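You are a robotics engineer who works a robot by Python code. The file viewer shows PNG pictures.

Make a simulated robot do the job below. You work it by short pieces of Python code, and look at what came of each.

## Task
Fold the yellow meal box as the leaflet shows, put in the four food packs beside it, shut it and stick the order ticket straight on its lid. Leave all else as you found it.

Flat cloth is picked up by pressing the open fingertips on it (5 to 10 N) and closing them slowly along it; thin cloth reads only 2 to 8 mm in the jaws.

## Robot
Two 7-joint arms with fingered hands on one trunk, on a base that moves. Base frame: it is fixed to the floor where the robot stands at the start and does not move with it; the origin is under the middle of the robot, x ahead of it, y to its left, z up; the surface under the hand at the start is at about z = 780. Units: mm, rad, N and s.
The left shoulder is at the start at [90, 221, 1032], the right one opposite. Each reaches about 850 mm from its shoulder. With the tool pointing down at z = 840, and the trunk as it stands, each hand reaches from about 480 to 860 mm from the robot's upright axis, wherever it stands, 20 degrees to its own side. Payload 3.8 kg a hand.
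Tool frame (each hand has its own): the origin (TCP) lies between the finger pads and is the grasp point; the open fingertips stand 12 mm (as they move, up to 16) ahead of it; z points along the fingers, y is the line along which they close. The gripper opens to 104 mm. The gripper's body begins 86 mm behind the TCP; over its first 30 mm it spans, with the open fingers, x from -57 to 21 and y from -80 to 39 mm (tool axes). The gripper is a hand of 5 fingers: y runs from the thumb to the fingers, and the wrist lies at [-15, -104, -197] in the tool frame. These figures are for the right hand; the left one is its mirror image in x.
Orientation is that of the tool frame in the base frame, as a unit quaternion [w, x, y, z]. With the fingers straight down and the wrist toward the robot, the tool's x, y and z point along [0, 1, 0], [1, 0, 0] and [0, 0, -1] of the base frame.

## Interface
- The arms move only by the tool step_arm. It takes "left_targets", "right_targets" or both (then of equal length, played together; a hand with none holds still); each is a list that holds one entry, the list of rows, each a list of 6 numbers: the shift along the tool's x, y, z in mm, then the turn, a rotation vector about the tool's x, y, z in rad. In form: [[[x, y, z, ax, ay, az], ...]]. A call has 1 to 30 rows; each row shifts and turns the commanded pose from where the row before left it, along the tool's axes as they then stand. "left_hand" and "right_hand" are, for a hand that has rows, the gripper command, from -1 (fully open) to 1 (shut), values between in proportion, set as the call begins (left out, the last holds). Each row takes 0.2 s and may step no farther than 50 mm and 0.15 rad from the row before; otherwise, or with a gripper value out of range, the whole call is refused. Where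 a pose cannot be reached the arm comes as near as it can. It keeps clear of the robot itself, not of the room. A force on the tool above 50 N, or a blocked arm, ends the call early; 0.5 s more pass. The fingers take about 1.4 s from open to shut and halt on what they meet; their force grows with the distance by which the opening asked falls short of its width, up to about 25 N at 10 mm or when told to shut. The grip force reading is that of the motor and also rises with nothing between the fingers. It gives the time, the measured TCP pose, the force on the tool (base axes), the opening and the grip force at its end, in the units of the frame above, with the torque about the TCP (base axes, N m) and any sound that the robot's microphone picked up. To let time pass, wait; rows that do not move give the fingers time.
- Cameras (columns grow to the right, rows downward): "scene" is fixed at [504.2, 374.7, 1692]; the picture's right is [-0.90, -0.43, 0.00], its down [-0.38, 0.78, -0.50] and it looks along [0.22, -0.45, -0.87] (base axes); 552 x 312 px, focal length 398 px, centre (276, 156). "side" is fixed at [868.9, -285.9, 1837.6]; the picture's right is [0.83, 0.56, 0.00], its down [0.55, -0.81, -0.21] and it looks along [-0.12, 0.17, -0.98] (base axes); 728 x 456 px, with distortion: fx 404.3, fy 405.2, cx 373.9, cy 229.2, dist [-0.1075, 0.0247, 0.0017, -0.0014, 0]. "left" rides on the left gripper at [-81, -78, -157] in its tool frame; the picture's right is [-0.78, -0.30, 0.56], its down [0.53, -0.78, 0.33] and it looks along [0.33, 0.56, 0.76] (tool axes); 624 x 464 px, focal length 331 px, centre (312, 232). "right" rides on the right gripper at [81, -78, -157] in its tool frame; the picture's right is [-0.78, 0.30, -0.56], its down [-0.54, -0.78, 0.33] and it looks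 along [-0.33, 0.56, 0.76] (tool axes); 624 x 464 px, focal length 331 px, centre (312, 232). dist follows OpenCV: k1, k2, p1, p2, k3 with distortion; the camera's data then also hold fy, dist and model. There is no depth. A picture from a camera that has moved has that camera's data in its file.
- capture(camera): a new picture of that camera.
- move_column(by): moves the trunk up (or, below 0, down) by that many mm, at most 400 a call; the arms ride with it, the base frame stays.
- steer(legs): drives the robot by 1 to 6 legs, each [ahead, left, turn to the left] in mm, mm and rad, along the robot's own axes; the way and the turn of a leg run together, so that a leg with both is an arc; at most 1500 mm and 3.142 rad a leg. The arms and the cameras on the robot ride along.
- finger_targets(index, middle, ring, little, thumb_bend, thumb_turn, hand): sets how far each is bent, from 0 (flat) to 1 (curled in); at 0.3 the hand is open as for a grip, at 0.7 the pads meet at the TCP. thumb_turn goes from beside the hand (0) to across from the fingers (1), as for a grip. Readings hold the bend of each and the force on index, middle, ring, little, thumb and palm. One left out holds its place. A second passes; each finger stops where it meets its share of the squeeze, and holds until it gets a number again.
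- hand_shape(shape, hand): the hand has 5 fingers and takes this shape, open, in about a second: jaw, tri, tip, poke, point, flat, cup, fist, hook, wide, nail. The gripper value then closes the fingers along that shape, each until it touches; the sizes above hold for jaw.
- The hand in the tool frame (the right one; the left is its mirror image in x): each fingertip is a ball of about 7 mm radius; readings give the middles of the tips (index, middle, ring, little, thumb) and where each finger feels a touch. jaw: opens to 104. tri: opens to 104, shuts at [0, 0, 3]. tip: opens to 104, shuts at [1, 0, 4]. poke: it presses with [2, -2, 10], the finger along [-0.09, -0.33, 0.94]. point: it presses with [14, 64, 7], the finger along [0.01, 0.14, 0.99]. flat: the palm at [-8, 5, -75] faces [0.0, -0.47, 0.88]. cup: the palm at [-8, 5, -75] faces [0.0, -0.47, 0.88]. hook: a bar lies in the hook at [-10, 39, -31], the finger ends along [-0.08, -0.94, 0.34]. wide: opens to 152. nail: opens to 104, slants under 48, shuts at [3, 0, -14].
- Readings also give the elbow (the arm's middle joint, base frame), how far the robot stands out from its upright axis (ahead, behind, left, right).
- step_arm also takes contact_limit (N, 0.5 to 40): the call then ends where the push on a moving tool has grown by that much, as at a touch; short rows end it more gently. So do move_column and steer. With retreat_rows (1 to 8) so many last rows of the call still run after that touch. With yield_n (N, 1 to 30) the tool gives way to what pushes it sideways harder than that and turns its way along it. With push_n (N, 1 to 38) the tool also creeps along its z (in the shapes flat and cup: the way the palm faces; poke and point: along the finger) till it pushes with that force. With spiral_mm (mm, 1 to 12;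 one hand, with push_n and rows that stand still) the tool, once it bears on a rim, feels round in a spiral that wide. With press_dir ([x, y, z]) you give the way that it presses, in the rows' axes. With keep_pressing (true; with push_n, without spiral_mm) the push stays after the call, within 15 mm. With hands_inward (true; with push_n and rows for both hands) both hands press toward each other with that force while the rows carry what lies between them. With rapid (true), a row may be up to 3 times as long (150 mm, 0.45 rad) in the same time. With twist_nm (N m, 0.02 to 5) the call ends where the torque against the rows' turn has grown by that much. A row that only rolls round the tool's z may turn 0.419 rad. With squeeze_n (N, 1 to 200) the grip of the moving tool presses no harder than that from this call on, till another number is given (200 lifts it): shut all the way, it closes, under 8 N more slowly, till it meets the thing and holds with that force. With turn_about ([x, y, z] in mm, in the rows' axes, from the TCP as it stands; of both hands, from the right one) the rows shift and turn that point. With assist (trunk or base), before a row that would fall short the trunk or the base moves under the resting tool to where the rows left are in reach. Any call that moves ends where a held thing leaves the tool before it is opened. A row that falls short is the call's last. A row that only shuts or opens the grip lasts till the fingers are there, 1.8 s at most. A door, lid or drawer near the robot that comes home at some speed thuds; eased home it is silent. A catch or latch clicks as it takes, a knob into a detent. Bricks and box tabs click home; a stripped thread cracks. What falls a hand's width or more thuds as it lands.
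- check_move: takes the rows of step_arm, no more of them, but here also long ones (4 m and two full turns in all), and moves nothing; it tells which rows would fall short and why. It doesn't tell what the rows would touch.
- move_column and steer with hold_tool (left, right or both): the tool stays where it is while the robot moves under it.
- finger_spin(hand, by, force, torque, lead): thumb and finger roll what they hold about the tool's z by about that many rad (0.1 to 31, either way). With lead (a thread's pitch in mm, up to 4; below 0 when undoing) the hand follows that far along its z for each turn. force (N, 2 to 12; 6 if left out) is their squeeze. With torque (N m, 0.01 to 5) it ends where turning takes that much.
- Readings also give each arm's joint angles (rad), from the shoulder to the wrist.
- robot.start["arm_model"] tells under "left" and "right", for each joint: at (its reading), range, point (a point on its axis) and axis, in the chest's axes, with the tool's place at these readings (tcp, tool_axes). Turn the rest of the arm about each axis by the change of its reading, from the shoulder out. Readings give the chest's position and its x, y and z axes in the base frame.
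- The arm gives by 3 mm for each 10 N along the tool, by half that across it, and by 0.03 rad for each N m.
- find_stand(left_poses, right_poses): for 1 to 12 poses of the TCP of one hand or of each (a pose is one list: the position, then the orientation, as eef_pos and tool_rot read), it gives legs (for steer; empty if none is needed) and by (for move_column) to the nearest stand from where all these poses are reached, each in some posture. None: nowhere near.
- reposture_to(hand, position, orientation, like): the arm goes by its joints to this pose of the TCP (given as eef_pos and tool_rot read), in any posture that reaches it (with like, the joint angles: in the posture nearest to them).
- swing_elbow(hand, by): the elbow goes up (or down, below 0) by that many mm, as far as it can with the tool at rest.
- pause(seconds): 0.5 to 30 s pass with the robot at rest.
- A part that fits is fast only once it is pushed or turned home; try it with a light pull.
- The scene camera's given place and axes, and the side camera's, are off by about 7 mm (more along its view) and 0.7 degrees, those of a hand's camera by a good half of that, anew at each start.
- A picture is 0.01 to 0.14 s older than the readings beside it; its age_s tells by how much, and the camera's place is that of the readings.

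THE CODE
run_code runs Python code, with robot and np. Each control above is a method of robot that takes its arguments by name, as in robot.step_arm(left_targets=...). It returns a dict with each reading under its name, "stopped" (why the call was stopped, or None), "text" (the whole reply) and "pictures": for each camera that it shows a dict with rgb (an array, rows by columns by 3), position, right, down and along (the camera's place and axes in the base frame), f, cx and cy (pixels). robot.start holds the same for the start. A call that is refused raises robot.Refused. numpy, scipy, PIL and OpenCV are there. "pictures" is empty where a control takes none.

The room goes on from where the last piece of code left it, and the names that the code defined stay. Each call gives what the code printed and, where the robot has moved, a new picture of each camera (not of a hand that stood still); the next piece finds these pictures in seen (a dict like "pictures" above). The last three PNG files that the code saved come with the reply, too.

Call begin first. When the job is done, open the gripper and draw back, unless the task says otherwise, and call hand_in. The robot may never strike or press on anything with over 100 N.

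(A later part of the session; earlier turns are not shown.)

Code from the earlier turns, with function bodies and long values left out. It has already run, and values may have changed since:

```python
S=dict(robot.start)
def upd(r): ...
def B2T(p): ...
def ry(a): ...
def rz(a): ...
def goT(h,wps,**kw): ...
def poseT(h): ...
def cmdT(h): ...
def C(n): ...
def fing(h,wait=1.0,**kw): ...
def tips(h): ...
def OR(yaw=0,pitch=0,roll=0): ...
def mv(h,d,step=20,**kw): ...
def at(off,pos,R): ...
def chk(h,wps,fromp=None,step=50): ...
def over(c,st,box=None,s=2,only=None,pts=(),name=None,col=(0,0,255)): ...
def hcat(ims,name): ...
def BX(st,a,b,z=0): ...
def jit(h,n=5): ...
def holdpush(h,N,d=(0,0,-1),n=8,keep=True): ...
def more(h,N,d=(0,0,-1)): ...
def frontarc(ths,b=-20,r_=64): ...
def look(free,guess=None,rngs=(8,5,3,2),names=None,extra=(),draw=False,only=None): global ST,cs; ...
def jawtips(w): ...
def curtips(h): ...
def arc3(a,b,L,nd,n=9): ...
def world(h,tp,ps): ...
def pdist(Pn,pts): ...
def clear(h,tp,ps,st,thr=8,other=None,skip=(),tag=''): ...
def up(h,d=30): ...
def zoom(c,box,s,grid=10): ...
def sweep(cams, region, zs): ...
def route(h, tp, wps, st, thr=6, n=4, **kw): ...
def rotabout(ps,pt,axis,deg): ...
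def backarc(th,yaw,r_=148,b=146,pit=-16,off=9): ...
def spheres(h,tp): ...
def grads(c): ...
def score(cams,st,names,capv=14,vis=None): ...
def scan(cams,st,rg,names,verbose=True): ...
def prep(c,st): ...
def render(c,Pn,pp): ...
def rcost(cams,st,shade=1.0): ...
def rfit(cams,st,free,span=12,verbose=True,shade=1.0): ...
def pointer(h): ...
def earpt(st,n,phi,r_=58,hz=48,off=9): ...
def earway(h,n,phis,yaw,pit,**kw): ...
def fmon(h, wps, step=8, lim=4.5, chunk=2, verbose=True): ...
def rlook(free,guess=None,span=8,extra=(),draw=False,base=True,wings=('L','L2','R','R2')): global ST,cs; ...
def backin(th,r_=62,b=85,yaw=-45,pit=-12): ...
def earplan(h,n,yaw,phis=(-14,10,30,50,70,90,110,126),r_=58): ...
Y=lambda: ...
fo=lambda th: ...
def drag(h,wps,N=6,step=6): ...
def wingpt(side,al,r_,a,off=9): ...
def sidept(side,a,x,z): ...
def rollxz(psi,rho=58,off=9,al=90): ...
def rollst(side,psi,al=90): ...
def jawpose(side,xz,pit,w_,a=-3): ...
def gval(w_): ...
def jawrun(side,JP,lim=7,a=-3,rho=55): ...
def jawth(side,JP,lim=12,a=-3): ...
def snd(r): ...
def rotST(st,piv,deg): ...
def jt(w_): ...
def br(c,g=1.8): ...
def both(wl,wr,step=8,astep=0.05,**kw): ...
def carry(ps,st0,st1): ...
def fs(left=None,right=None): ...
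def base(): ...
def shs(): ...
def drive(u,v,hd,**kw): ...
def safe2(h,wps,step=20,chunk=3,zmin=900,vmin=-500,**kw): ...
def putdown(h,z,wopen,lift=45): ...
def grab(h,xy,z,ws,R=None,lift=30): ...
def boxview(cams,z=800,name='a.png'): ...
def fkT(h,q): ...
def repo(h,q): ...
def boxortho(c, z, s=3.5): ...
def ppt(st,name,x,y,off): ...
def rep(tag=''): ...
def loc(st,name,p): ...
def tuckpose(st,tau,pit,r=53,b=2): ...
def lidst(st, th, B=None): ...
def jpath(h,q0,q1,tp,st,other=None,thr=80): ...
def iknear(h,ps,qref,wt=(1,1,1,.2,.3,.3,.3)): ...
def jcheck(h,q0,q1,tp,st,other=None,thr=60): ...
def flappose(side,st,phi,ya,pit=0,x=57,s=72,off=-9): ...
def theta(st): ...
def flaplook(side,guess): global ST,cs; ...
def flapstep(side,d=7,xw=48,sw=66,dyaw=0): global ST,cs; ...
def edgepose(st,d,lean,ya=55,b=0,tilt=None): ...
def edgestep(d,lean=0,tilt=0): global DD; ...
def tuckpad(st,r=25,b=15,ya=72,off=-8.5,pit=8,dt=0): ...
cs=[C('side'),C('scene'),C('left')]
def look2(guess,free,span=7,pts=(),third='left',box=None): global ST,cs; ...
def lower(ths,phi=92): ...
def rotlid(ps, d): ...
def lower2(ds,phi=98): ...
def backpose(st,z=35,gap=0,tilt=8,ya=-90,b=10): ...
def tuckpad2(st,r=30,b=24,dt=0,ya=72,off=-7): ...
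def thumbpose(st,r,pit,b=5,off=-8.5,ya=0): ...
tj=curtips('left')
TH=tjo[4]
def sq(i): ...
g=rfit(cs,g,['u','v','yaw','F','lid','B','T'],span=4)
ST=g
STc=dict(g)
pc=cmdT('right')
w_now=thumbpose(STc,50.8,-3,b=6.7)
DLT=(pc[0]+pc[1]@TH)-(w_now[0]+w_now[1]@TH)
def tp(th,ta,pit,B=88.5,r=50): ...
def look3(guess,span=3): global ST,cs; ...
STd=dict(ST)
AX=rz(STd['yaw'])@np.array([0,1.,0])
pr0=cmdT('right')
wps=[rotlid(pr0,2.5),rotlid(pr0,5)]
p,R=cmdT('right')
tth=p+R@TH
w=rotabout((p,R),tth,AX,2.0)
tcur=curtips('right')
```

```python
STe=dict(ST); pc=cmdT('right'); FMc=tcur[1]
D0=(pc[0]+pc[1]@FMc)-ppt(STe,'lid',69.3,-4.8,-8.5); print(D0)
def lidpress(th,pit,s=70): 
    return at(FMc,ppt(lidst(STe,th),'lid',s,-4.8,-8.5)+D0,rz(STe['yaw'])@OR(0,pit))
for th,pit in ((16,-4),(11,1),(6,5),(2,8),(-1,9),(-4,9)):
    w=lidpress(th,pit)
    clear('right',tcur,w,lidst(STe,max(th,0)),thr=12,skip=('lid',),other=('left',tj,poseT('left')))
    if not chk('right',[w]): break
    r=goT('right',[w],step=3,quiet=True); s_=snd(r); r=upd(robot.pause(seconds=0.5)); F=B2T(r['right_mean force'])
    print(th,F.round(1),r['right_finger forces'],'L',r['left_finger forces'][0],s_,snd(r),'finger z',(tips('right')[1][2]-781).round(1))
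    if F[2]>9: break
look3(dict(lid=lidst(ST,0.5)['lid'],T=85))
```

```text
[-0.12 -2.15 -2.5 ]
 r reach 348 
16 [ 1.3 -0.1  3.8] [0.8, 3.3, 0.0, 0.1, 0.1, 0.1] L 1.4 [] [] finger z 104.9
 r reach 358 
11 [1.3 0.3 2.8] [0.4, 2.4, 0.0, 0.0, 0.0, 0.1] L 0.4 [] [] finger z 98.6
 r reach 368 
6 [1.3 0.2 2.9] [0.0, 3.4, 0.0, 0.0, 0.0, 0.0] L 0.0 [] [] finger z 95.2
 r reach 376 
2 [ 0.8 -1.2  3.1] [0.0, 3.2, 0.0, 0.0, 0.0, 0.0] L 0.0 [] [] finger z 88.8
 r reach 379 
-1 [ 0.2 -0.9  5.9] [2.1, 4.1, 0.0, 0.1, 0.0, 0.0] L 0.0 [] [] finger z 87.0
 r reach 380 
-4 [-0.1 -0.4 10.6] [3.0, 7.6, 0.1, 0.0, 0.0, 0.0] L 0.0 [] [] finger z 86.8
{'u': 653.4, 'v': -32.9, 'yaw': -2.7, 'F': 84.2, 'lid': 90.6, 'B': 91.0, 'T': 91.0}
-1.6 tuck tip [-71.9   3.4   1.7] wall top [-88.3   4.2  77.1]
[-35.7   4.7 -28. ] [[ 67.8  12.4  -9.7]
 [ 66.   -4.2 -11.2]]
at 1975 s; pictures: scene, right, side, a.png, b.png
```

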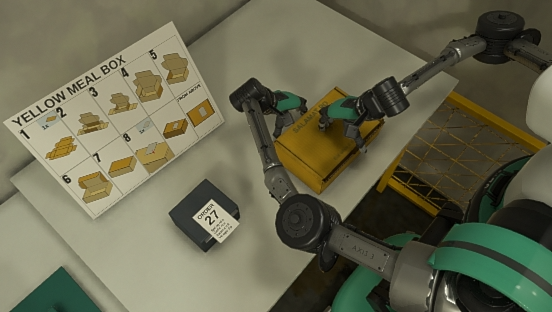

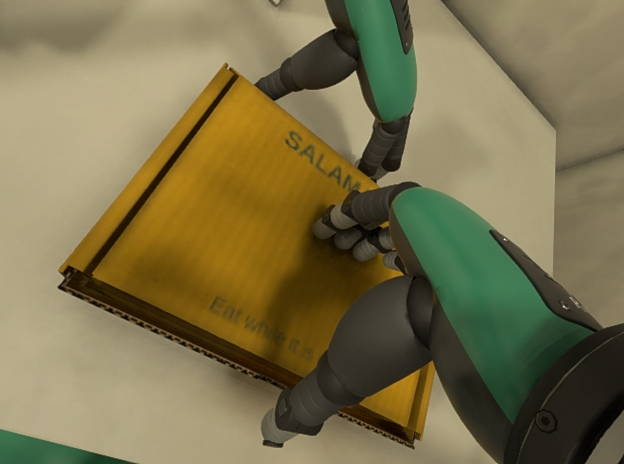

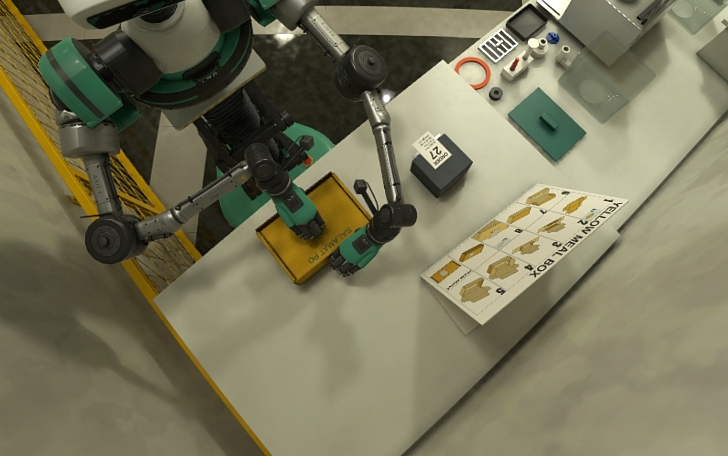

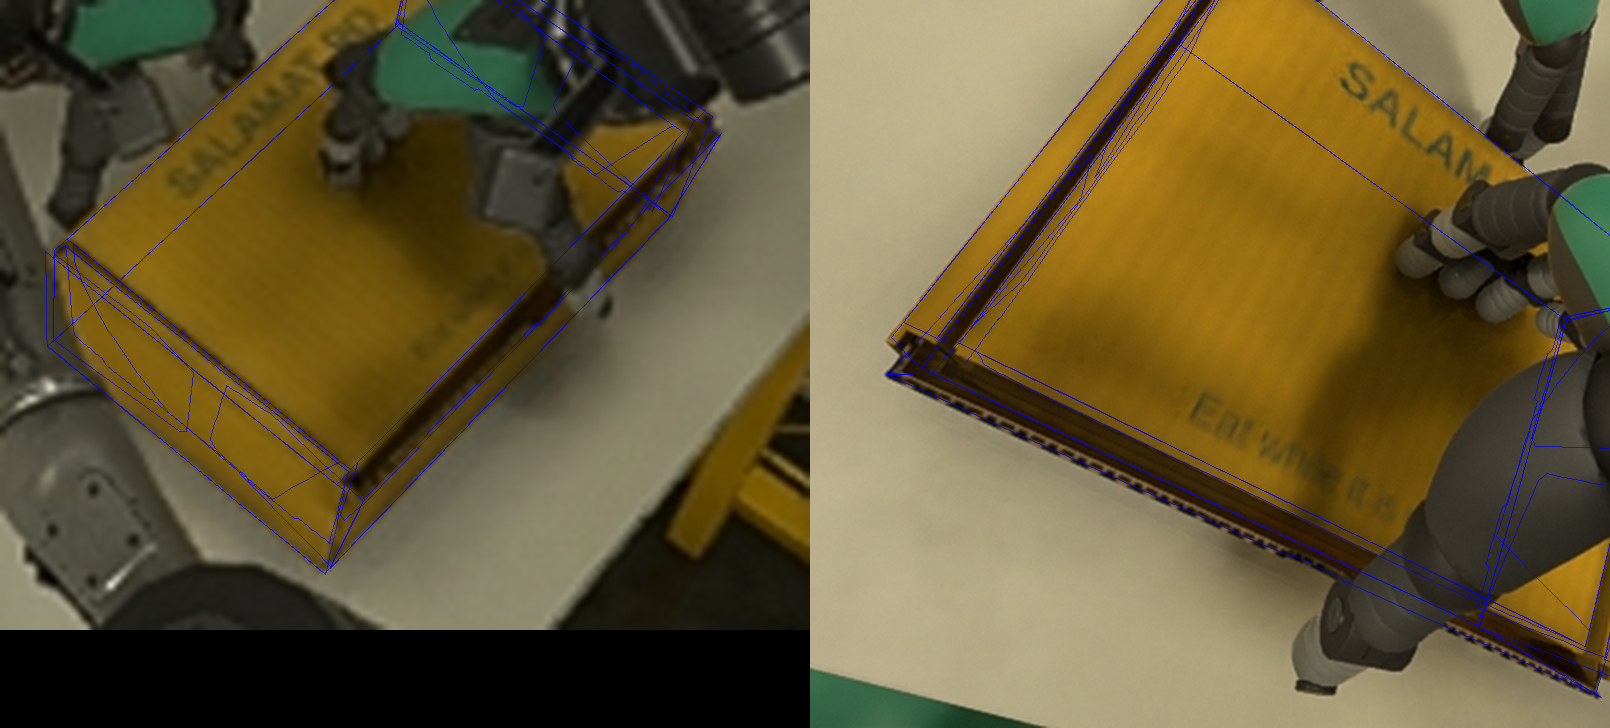

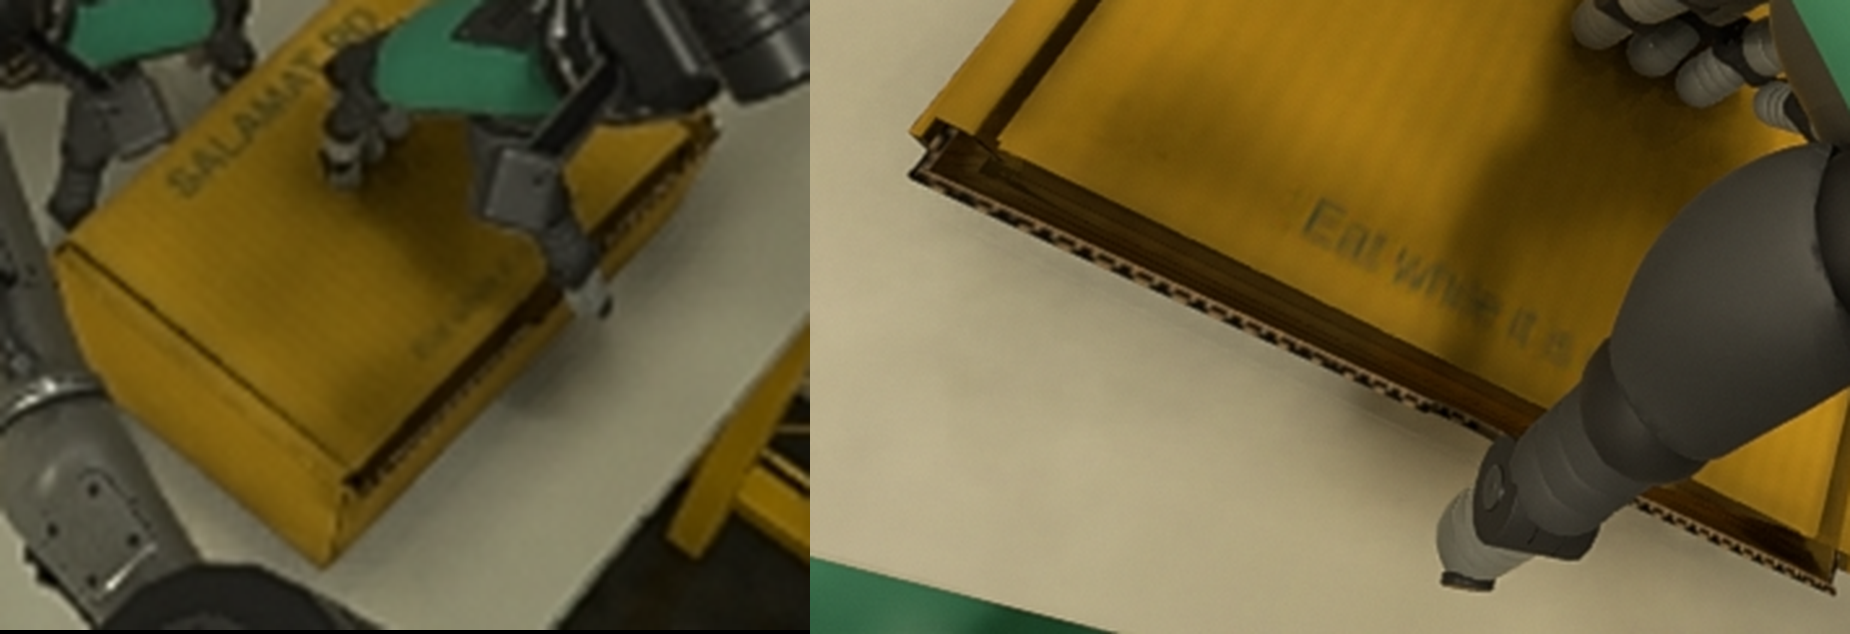

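```python
mv('right',[0,0,10],step=2,quiet=True); mv('right',[0,0,25],step=5,quiet=True); r=upd(robot.pause(seconds=2)); rep()
look3(dict(lid=lidst(ST,1)['lid'],T=85))
cl=C('left'); over(cl,None,None,1.5,name='c.png')
```

```text
L [0.1, 0.1, 0.0, 0.0, 0.0, 0.0] [ 0.   0.2 -0.1] R [0.1, 0.1, 0.1, 0.0, 0.1, 0.0] [-0.2  0.   0.1] elb [ 460. -352. 1075.]
{'u': 653.4, 'v': -32.9, 'yaw': -2.7, 'F': 84.2, 'lid': 91.5, 'B': 91.0, 'T': 88.7}
-2.5 tuck tip [-73.7   3.5  -0.8] wall top [-88.3   4.2  77.1]
[-67.5   3.5 -30.1] [[ 67.9  11.7 -38.5]
 [ 68.4  -5.6 -39.2]]
at 1980 s; pictures: scene, right, side, a.png, b.png, c.png
```

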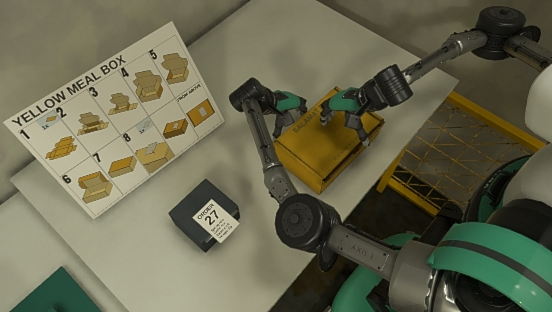

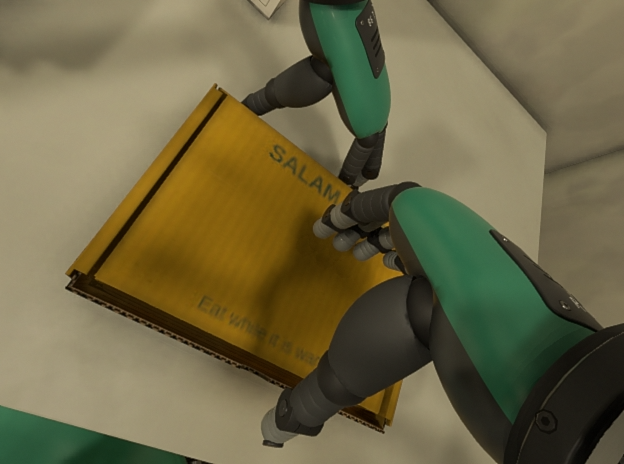

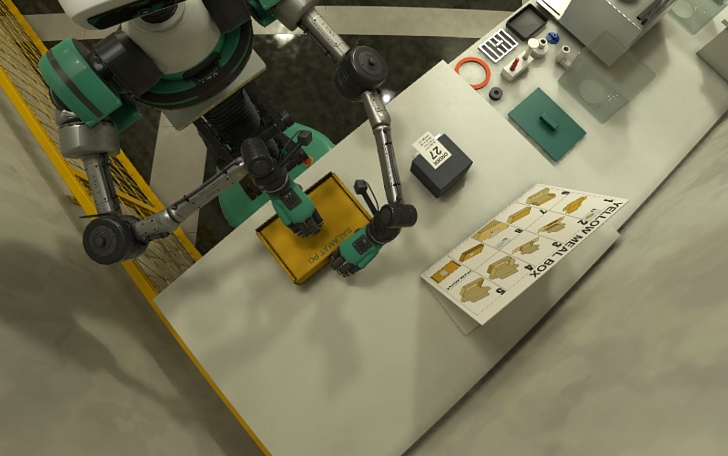

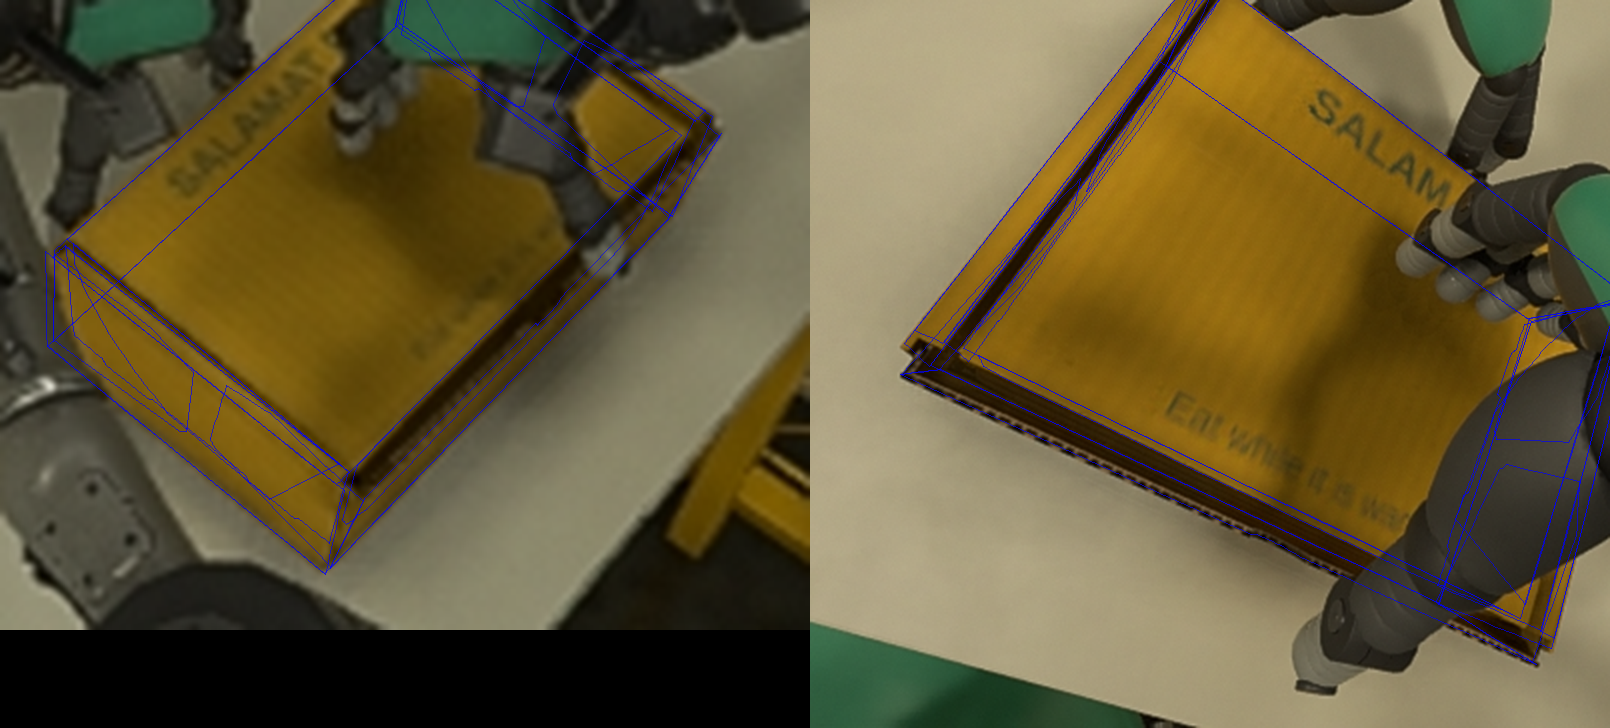

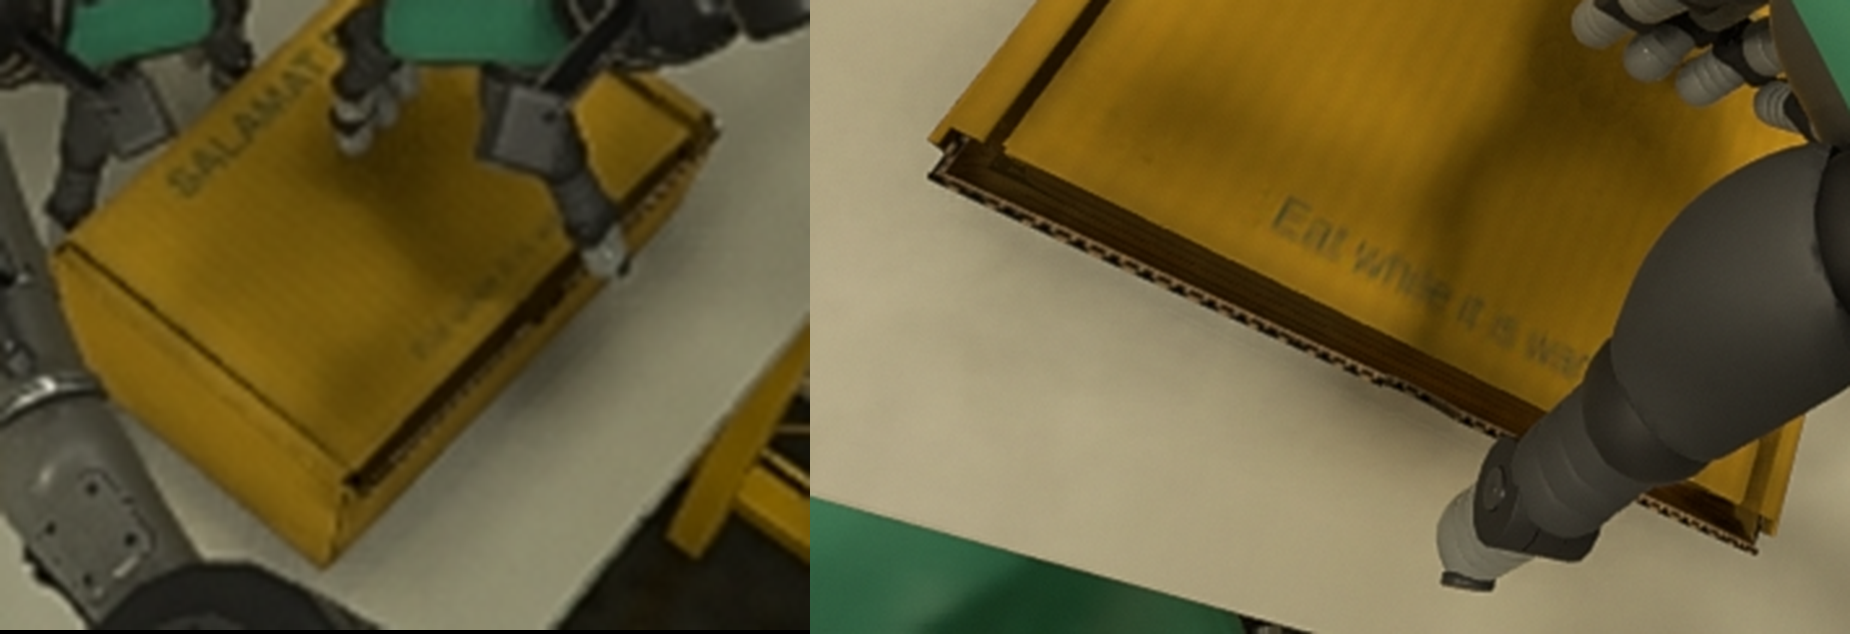

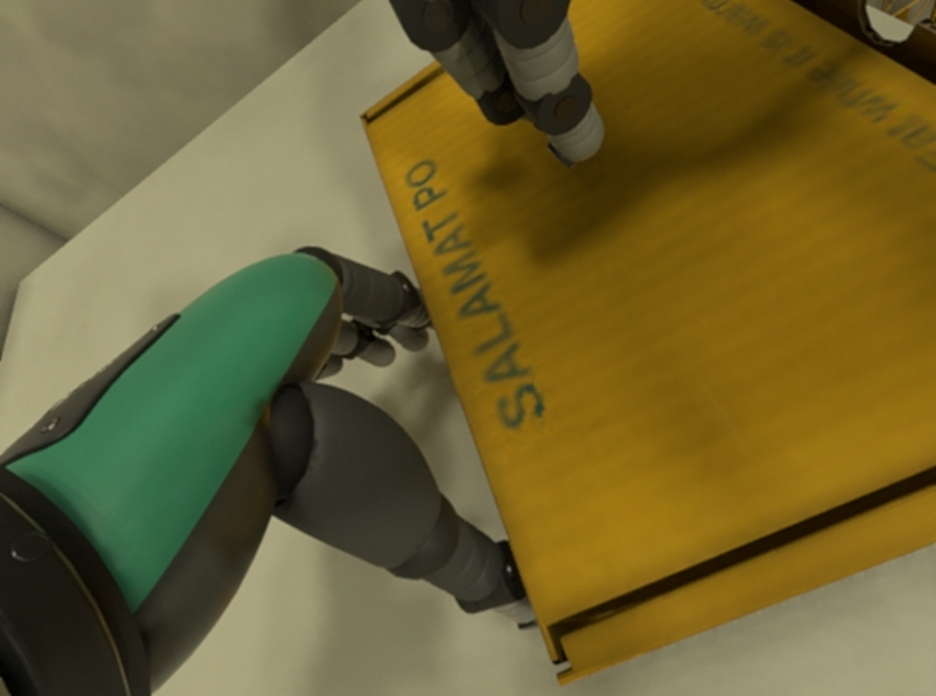

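```python
ST=dict(ST,lid=180-ST['B']+1.5,T=86); tcur=curtips('right'); THc=tcur[4]
def fw(ang,off,z=60,b=-22,pit=-20): return at(THc,ppt(dict(ST,F=ang),'F',z,-b,off),rz(ST['yaw'])@OR(0,pit))
w0=fw(84,-28,z=95); w1=fw(84,-20); w2=fw(84,-10); 
print(w1[0]+w1[1]@THc-BX(ST,0,0,0))
if route('right',tcur,[w0,w1,w2],ST,thr=12,other=('left',tj,poseT('left'))):
    goT('right',[w0,w1,w2],step=8)
    for k in range(9):
        mv('right',[2.2,0,0],quiet=True); r=upd(robot.pause(seconds=0.5))
        F=B2T(r['right_mean force']); print(F.round(1),r['right_finger forces'][4],'L',r['left_finger forces'],'thumb a',(rz(-ST['yaw'])@(tips('right')[4]-BX(ST,0,0,0))).round(1),snd(r))
        if -F[0]>4.5: break
look3(dict(F=89))
```

```text
[-107.59  -16.89   57.58]
right near: {'F': (2.0, 't9', np.float64(3.0)), 'lid': (9.0, 'i8', np.float64(2.0))}
R T[621.5 -47.3 859.9] F[-1.4  0.6  0.6] ff[0.0, 0.0, 0.0, 0.0, 0.6, 0.0] err[ 2.1  3.3 -0.6] ae0.3 elb[ 429. -381. 1051.] [None, None, None, None, [-0.3, -55.7, -17.0]]
[-2.3  0.5  0.1] 2.0 L [1.9, 0.0, 0.0, 0.0, 0.0, 0.0] thumb a [-88.6 -18.5  58.1] []
[-3.3  0.8  0.2] 2.5 L [3.2, 0.0, 0.0, 0.0, 0.0, 0.0] thumb a [-85.8 -17.1  58. ] []
[-3.1 -0.6 -0.1] 3.6 L [2.5, 0.1, 0.1, 0.0, 0.1, 0.1] thumb a [-86.8 -18.4  59.8] []
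[-5.2  0.   0.5] 5.3 L [4.5, 0.0, 0.1, 0.1, 0.1, 0.1] thumb a [-84.2 -19.9  59.6] []
{'u': 656.4, 'v': -31.2, 'yaw': -1.7, 'F': 90.7, 'lid': 91.3, 'B': 90.0, 'T': 82.9}
-1.3 tuck tip [-81.2   2.5   2.9] wall top [-79.6   2.4  77.5]
[ 15.7 -20.2 -12. ] [[ 58.8 -14.  -17.8]
 [ 59.8 -31.3 -18.2]]
at 1991 s; pictures: scene, right, left, side, a.png, b.png
```

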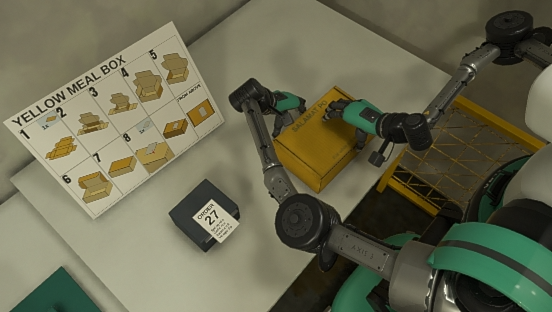

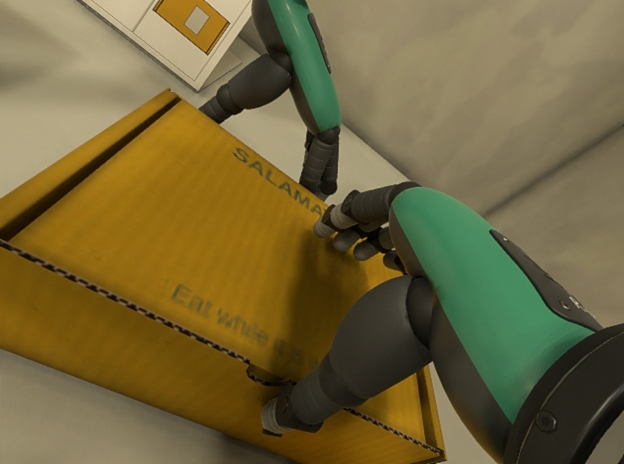

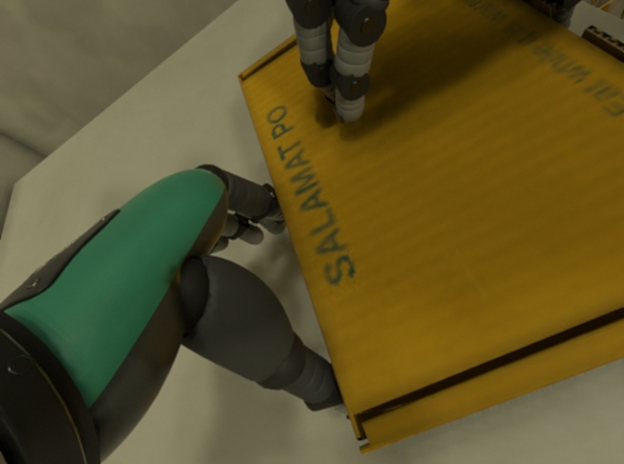

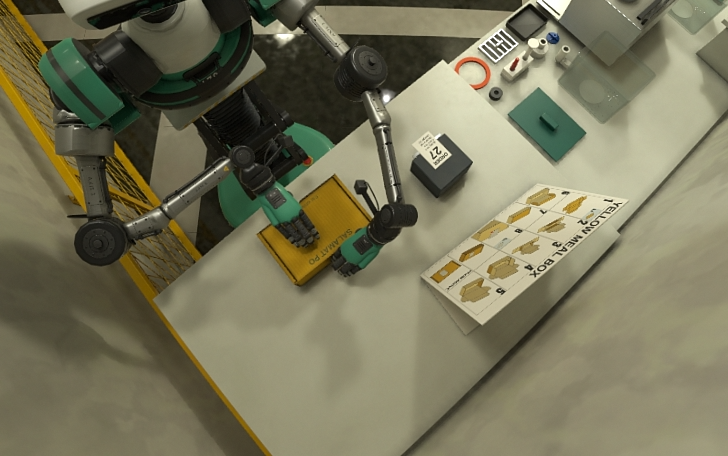

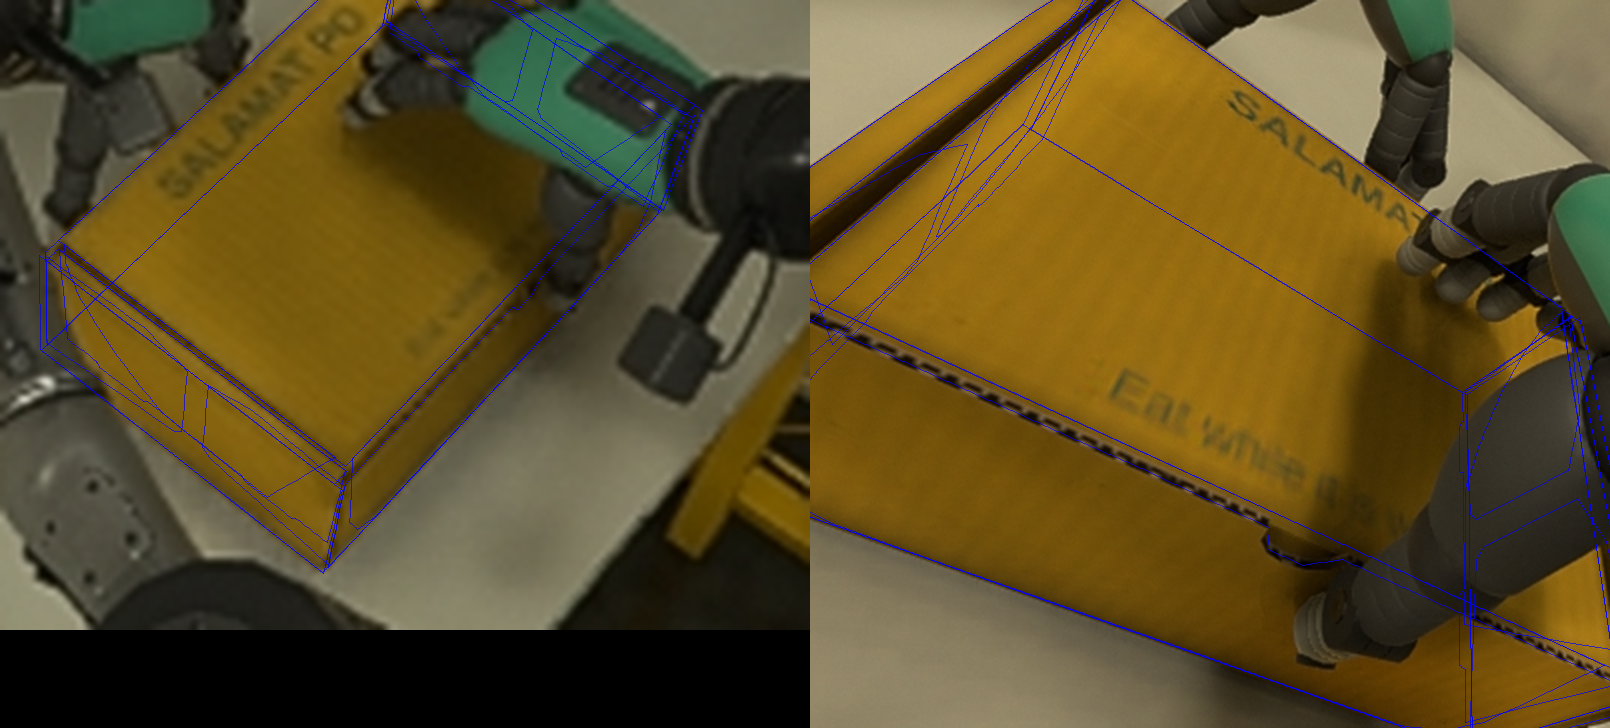

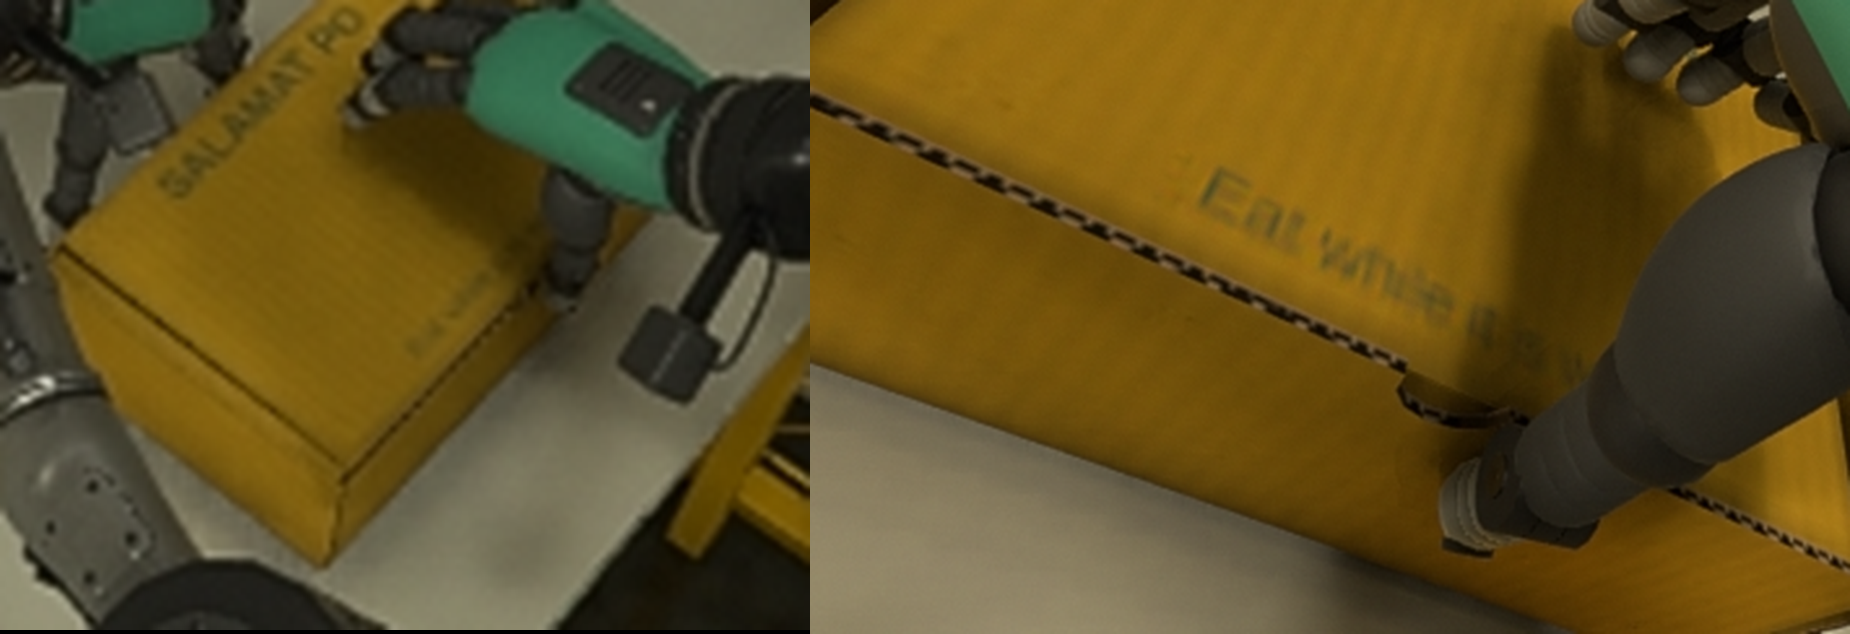

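```python
upd(robot.pause(seconds=1.5))
mv('right',[-18,0,2],step=3,quiet=True); mv('right',[0,0,70],step=12,quiet=True)
p,R=cmdT('left'); wps=[(p+np.array([10,0,8]),R),(p+np.array([14,10,120]),R),(np.array([745,170,985.]),OR(-88,0))]
if route('left',tj,wps,ST,thr=10,other=('right',tcur,poseT('right')),skip=('B','lid')): goT('left',wps,step=12)
upd(robot.pause(seconds=1))
look3(dict(F=87))
```

```text
L T[746.9 170.  985.1] F[-0.8  0.1 -1. ] ff[0.0, 0.0, 0.0, 0.0, 0.0, 0.1] err[1.9 0.  0.1] ae0.3 elb[ 464.  400. 1092.] 
{'u': 654.4, 'v': -31.2, 'yaw': -2.2, 'F': 91.0, 'lid': 90.4, 'B': 90.2, 'T': 83.1}
-0.6 tuck tip [-82.    3.2   4.9] wall top [-79.    3.1  77.5]
[-51.1 -21.1 -38.7] [[ 71.9 -13.1 -88.7]
 [ 72.8 -30.4 -89.1]]
at 2005 s; pictures: scene, right, left, side, a.png, b.png
```

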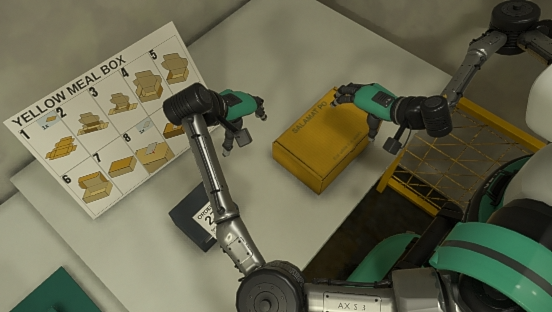

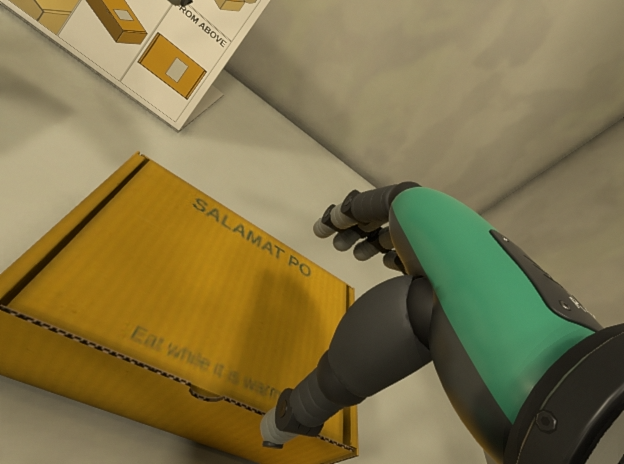

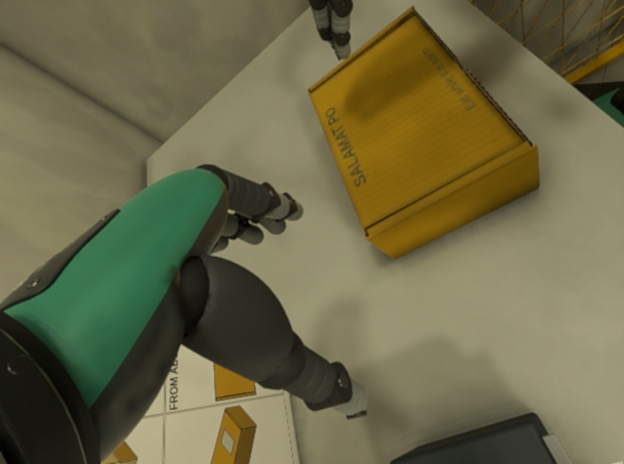

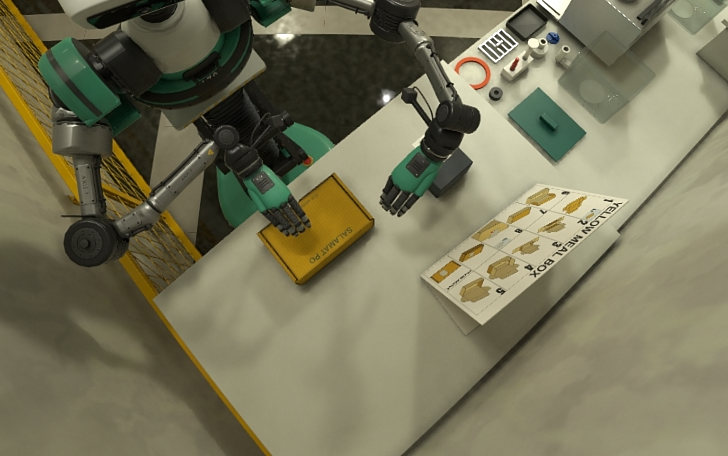

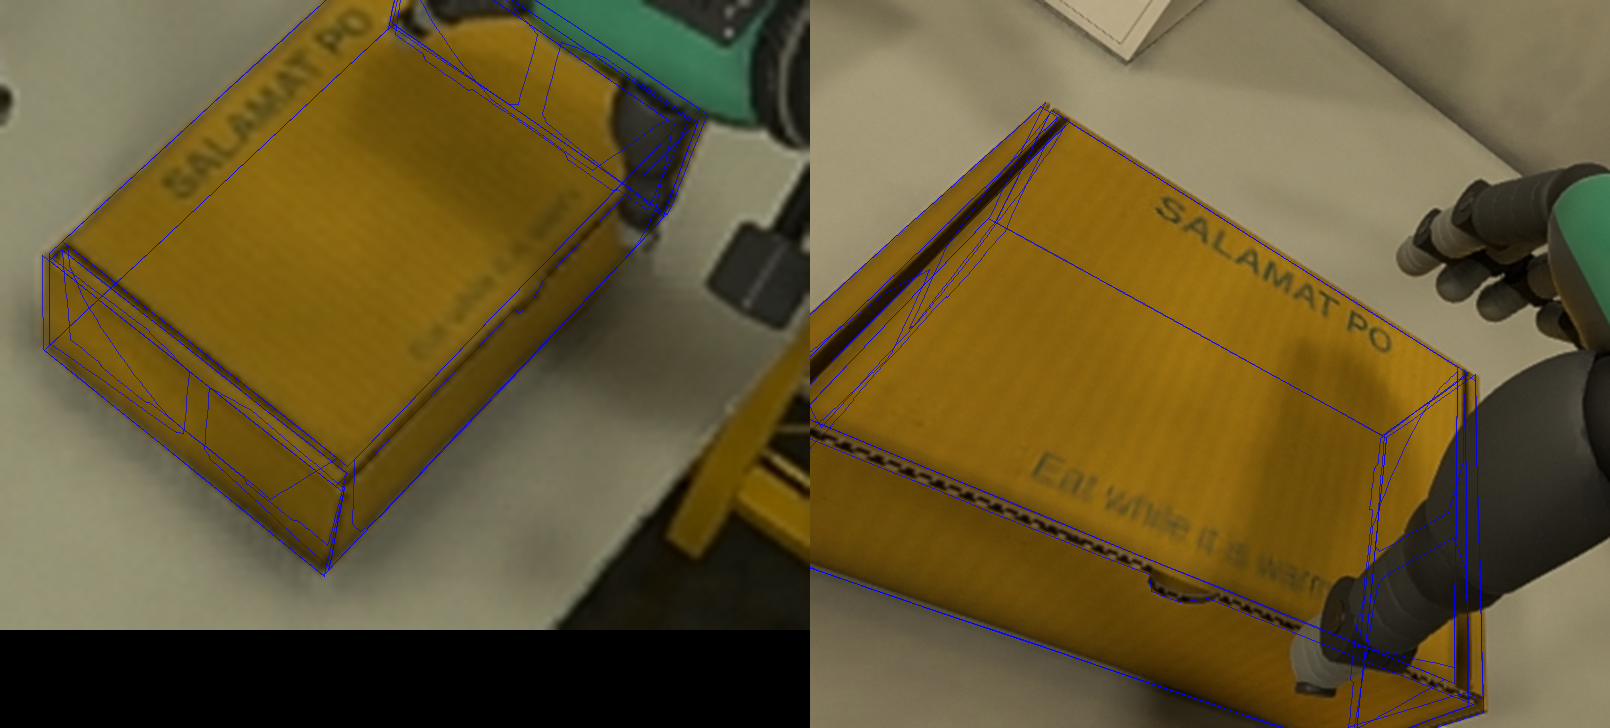

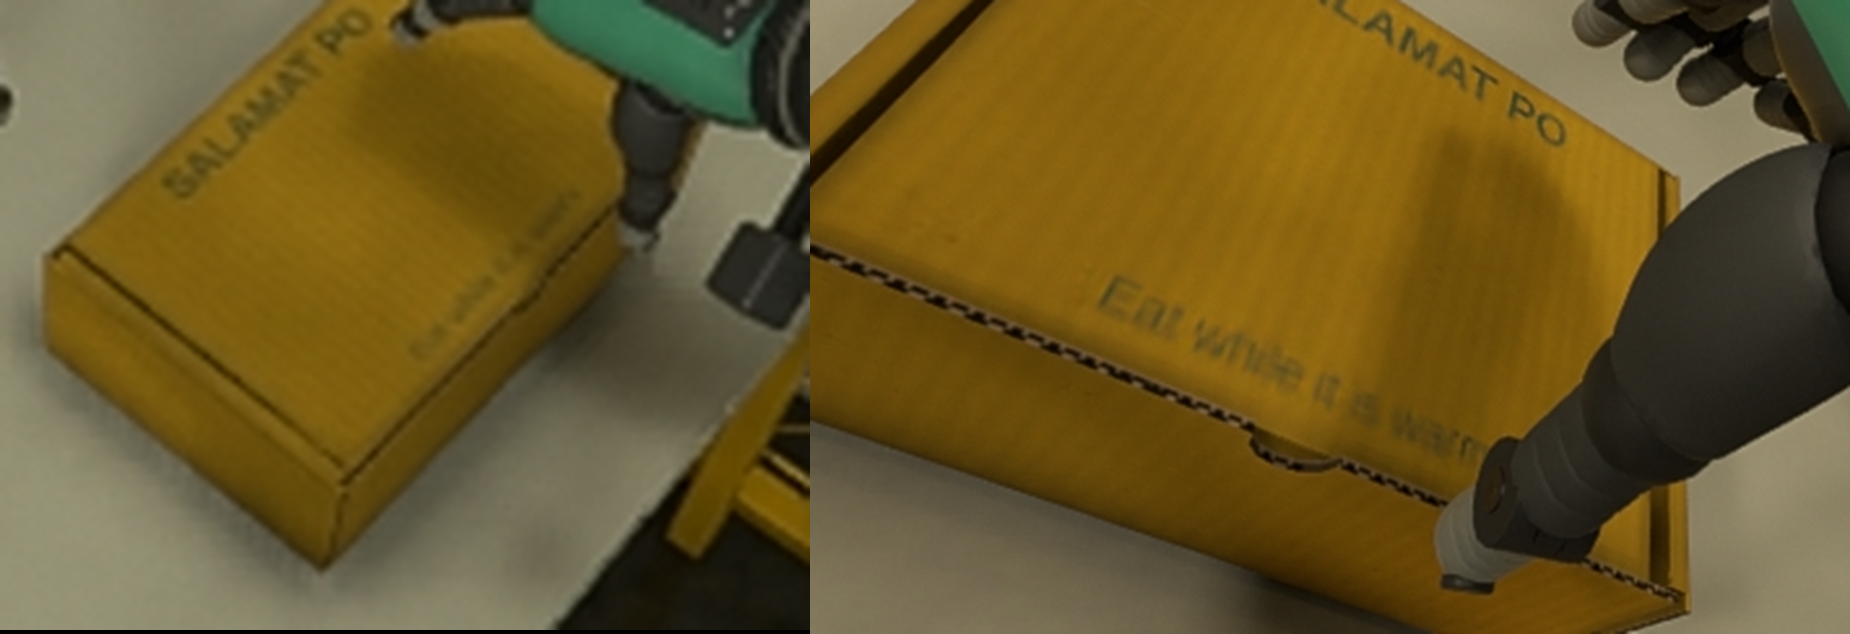

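```python
mv('right',[0,-150,30],step=25,quiet=True)
w=(np.array([790,270,930.]),OR(-15,-18))
if route('left',tj,[w],ST,thr=50): safe2('left',[w],step=20)
upd(robot.pause(seconds=0.6))
cl=C('left'); over(cl,None,None,2.4,name='a.png')
```

```text
R T[ 613.3 -134.5  950.7] F[ 0.7 -0.2  0.9] ff[0.0, 0.1, 0.1, 0.0, 0.1, 0.0] err[0. 0. 0.] ae0.0 elb[ 361. -459. 1111.] 
  STOP: OUT OF REACH {'right hand out of reach, approached as far as the arm can': 'row 5 (row 5: joint 4 at its end (1 is at the shoulder); short by 22.0 mm and 0.0 rad)'}
left near: {'printer': (44.0, 't9', np.float64(1.0)), 'ticket': (44.0, 't9', np.float64(1.0))}
L T[788.8 268.2 929.3] F[-0.4  0.6  0. ] ff[0.0, 0.1, 0.1, 0.0, 0.0, 0.0] err[-1.2 -1.8 -0.7] ae0.2 elb[ 353.  489. 1074.] 
at 2012 s; pictures: scene, right, left, side, a.png
```

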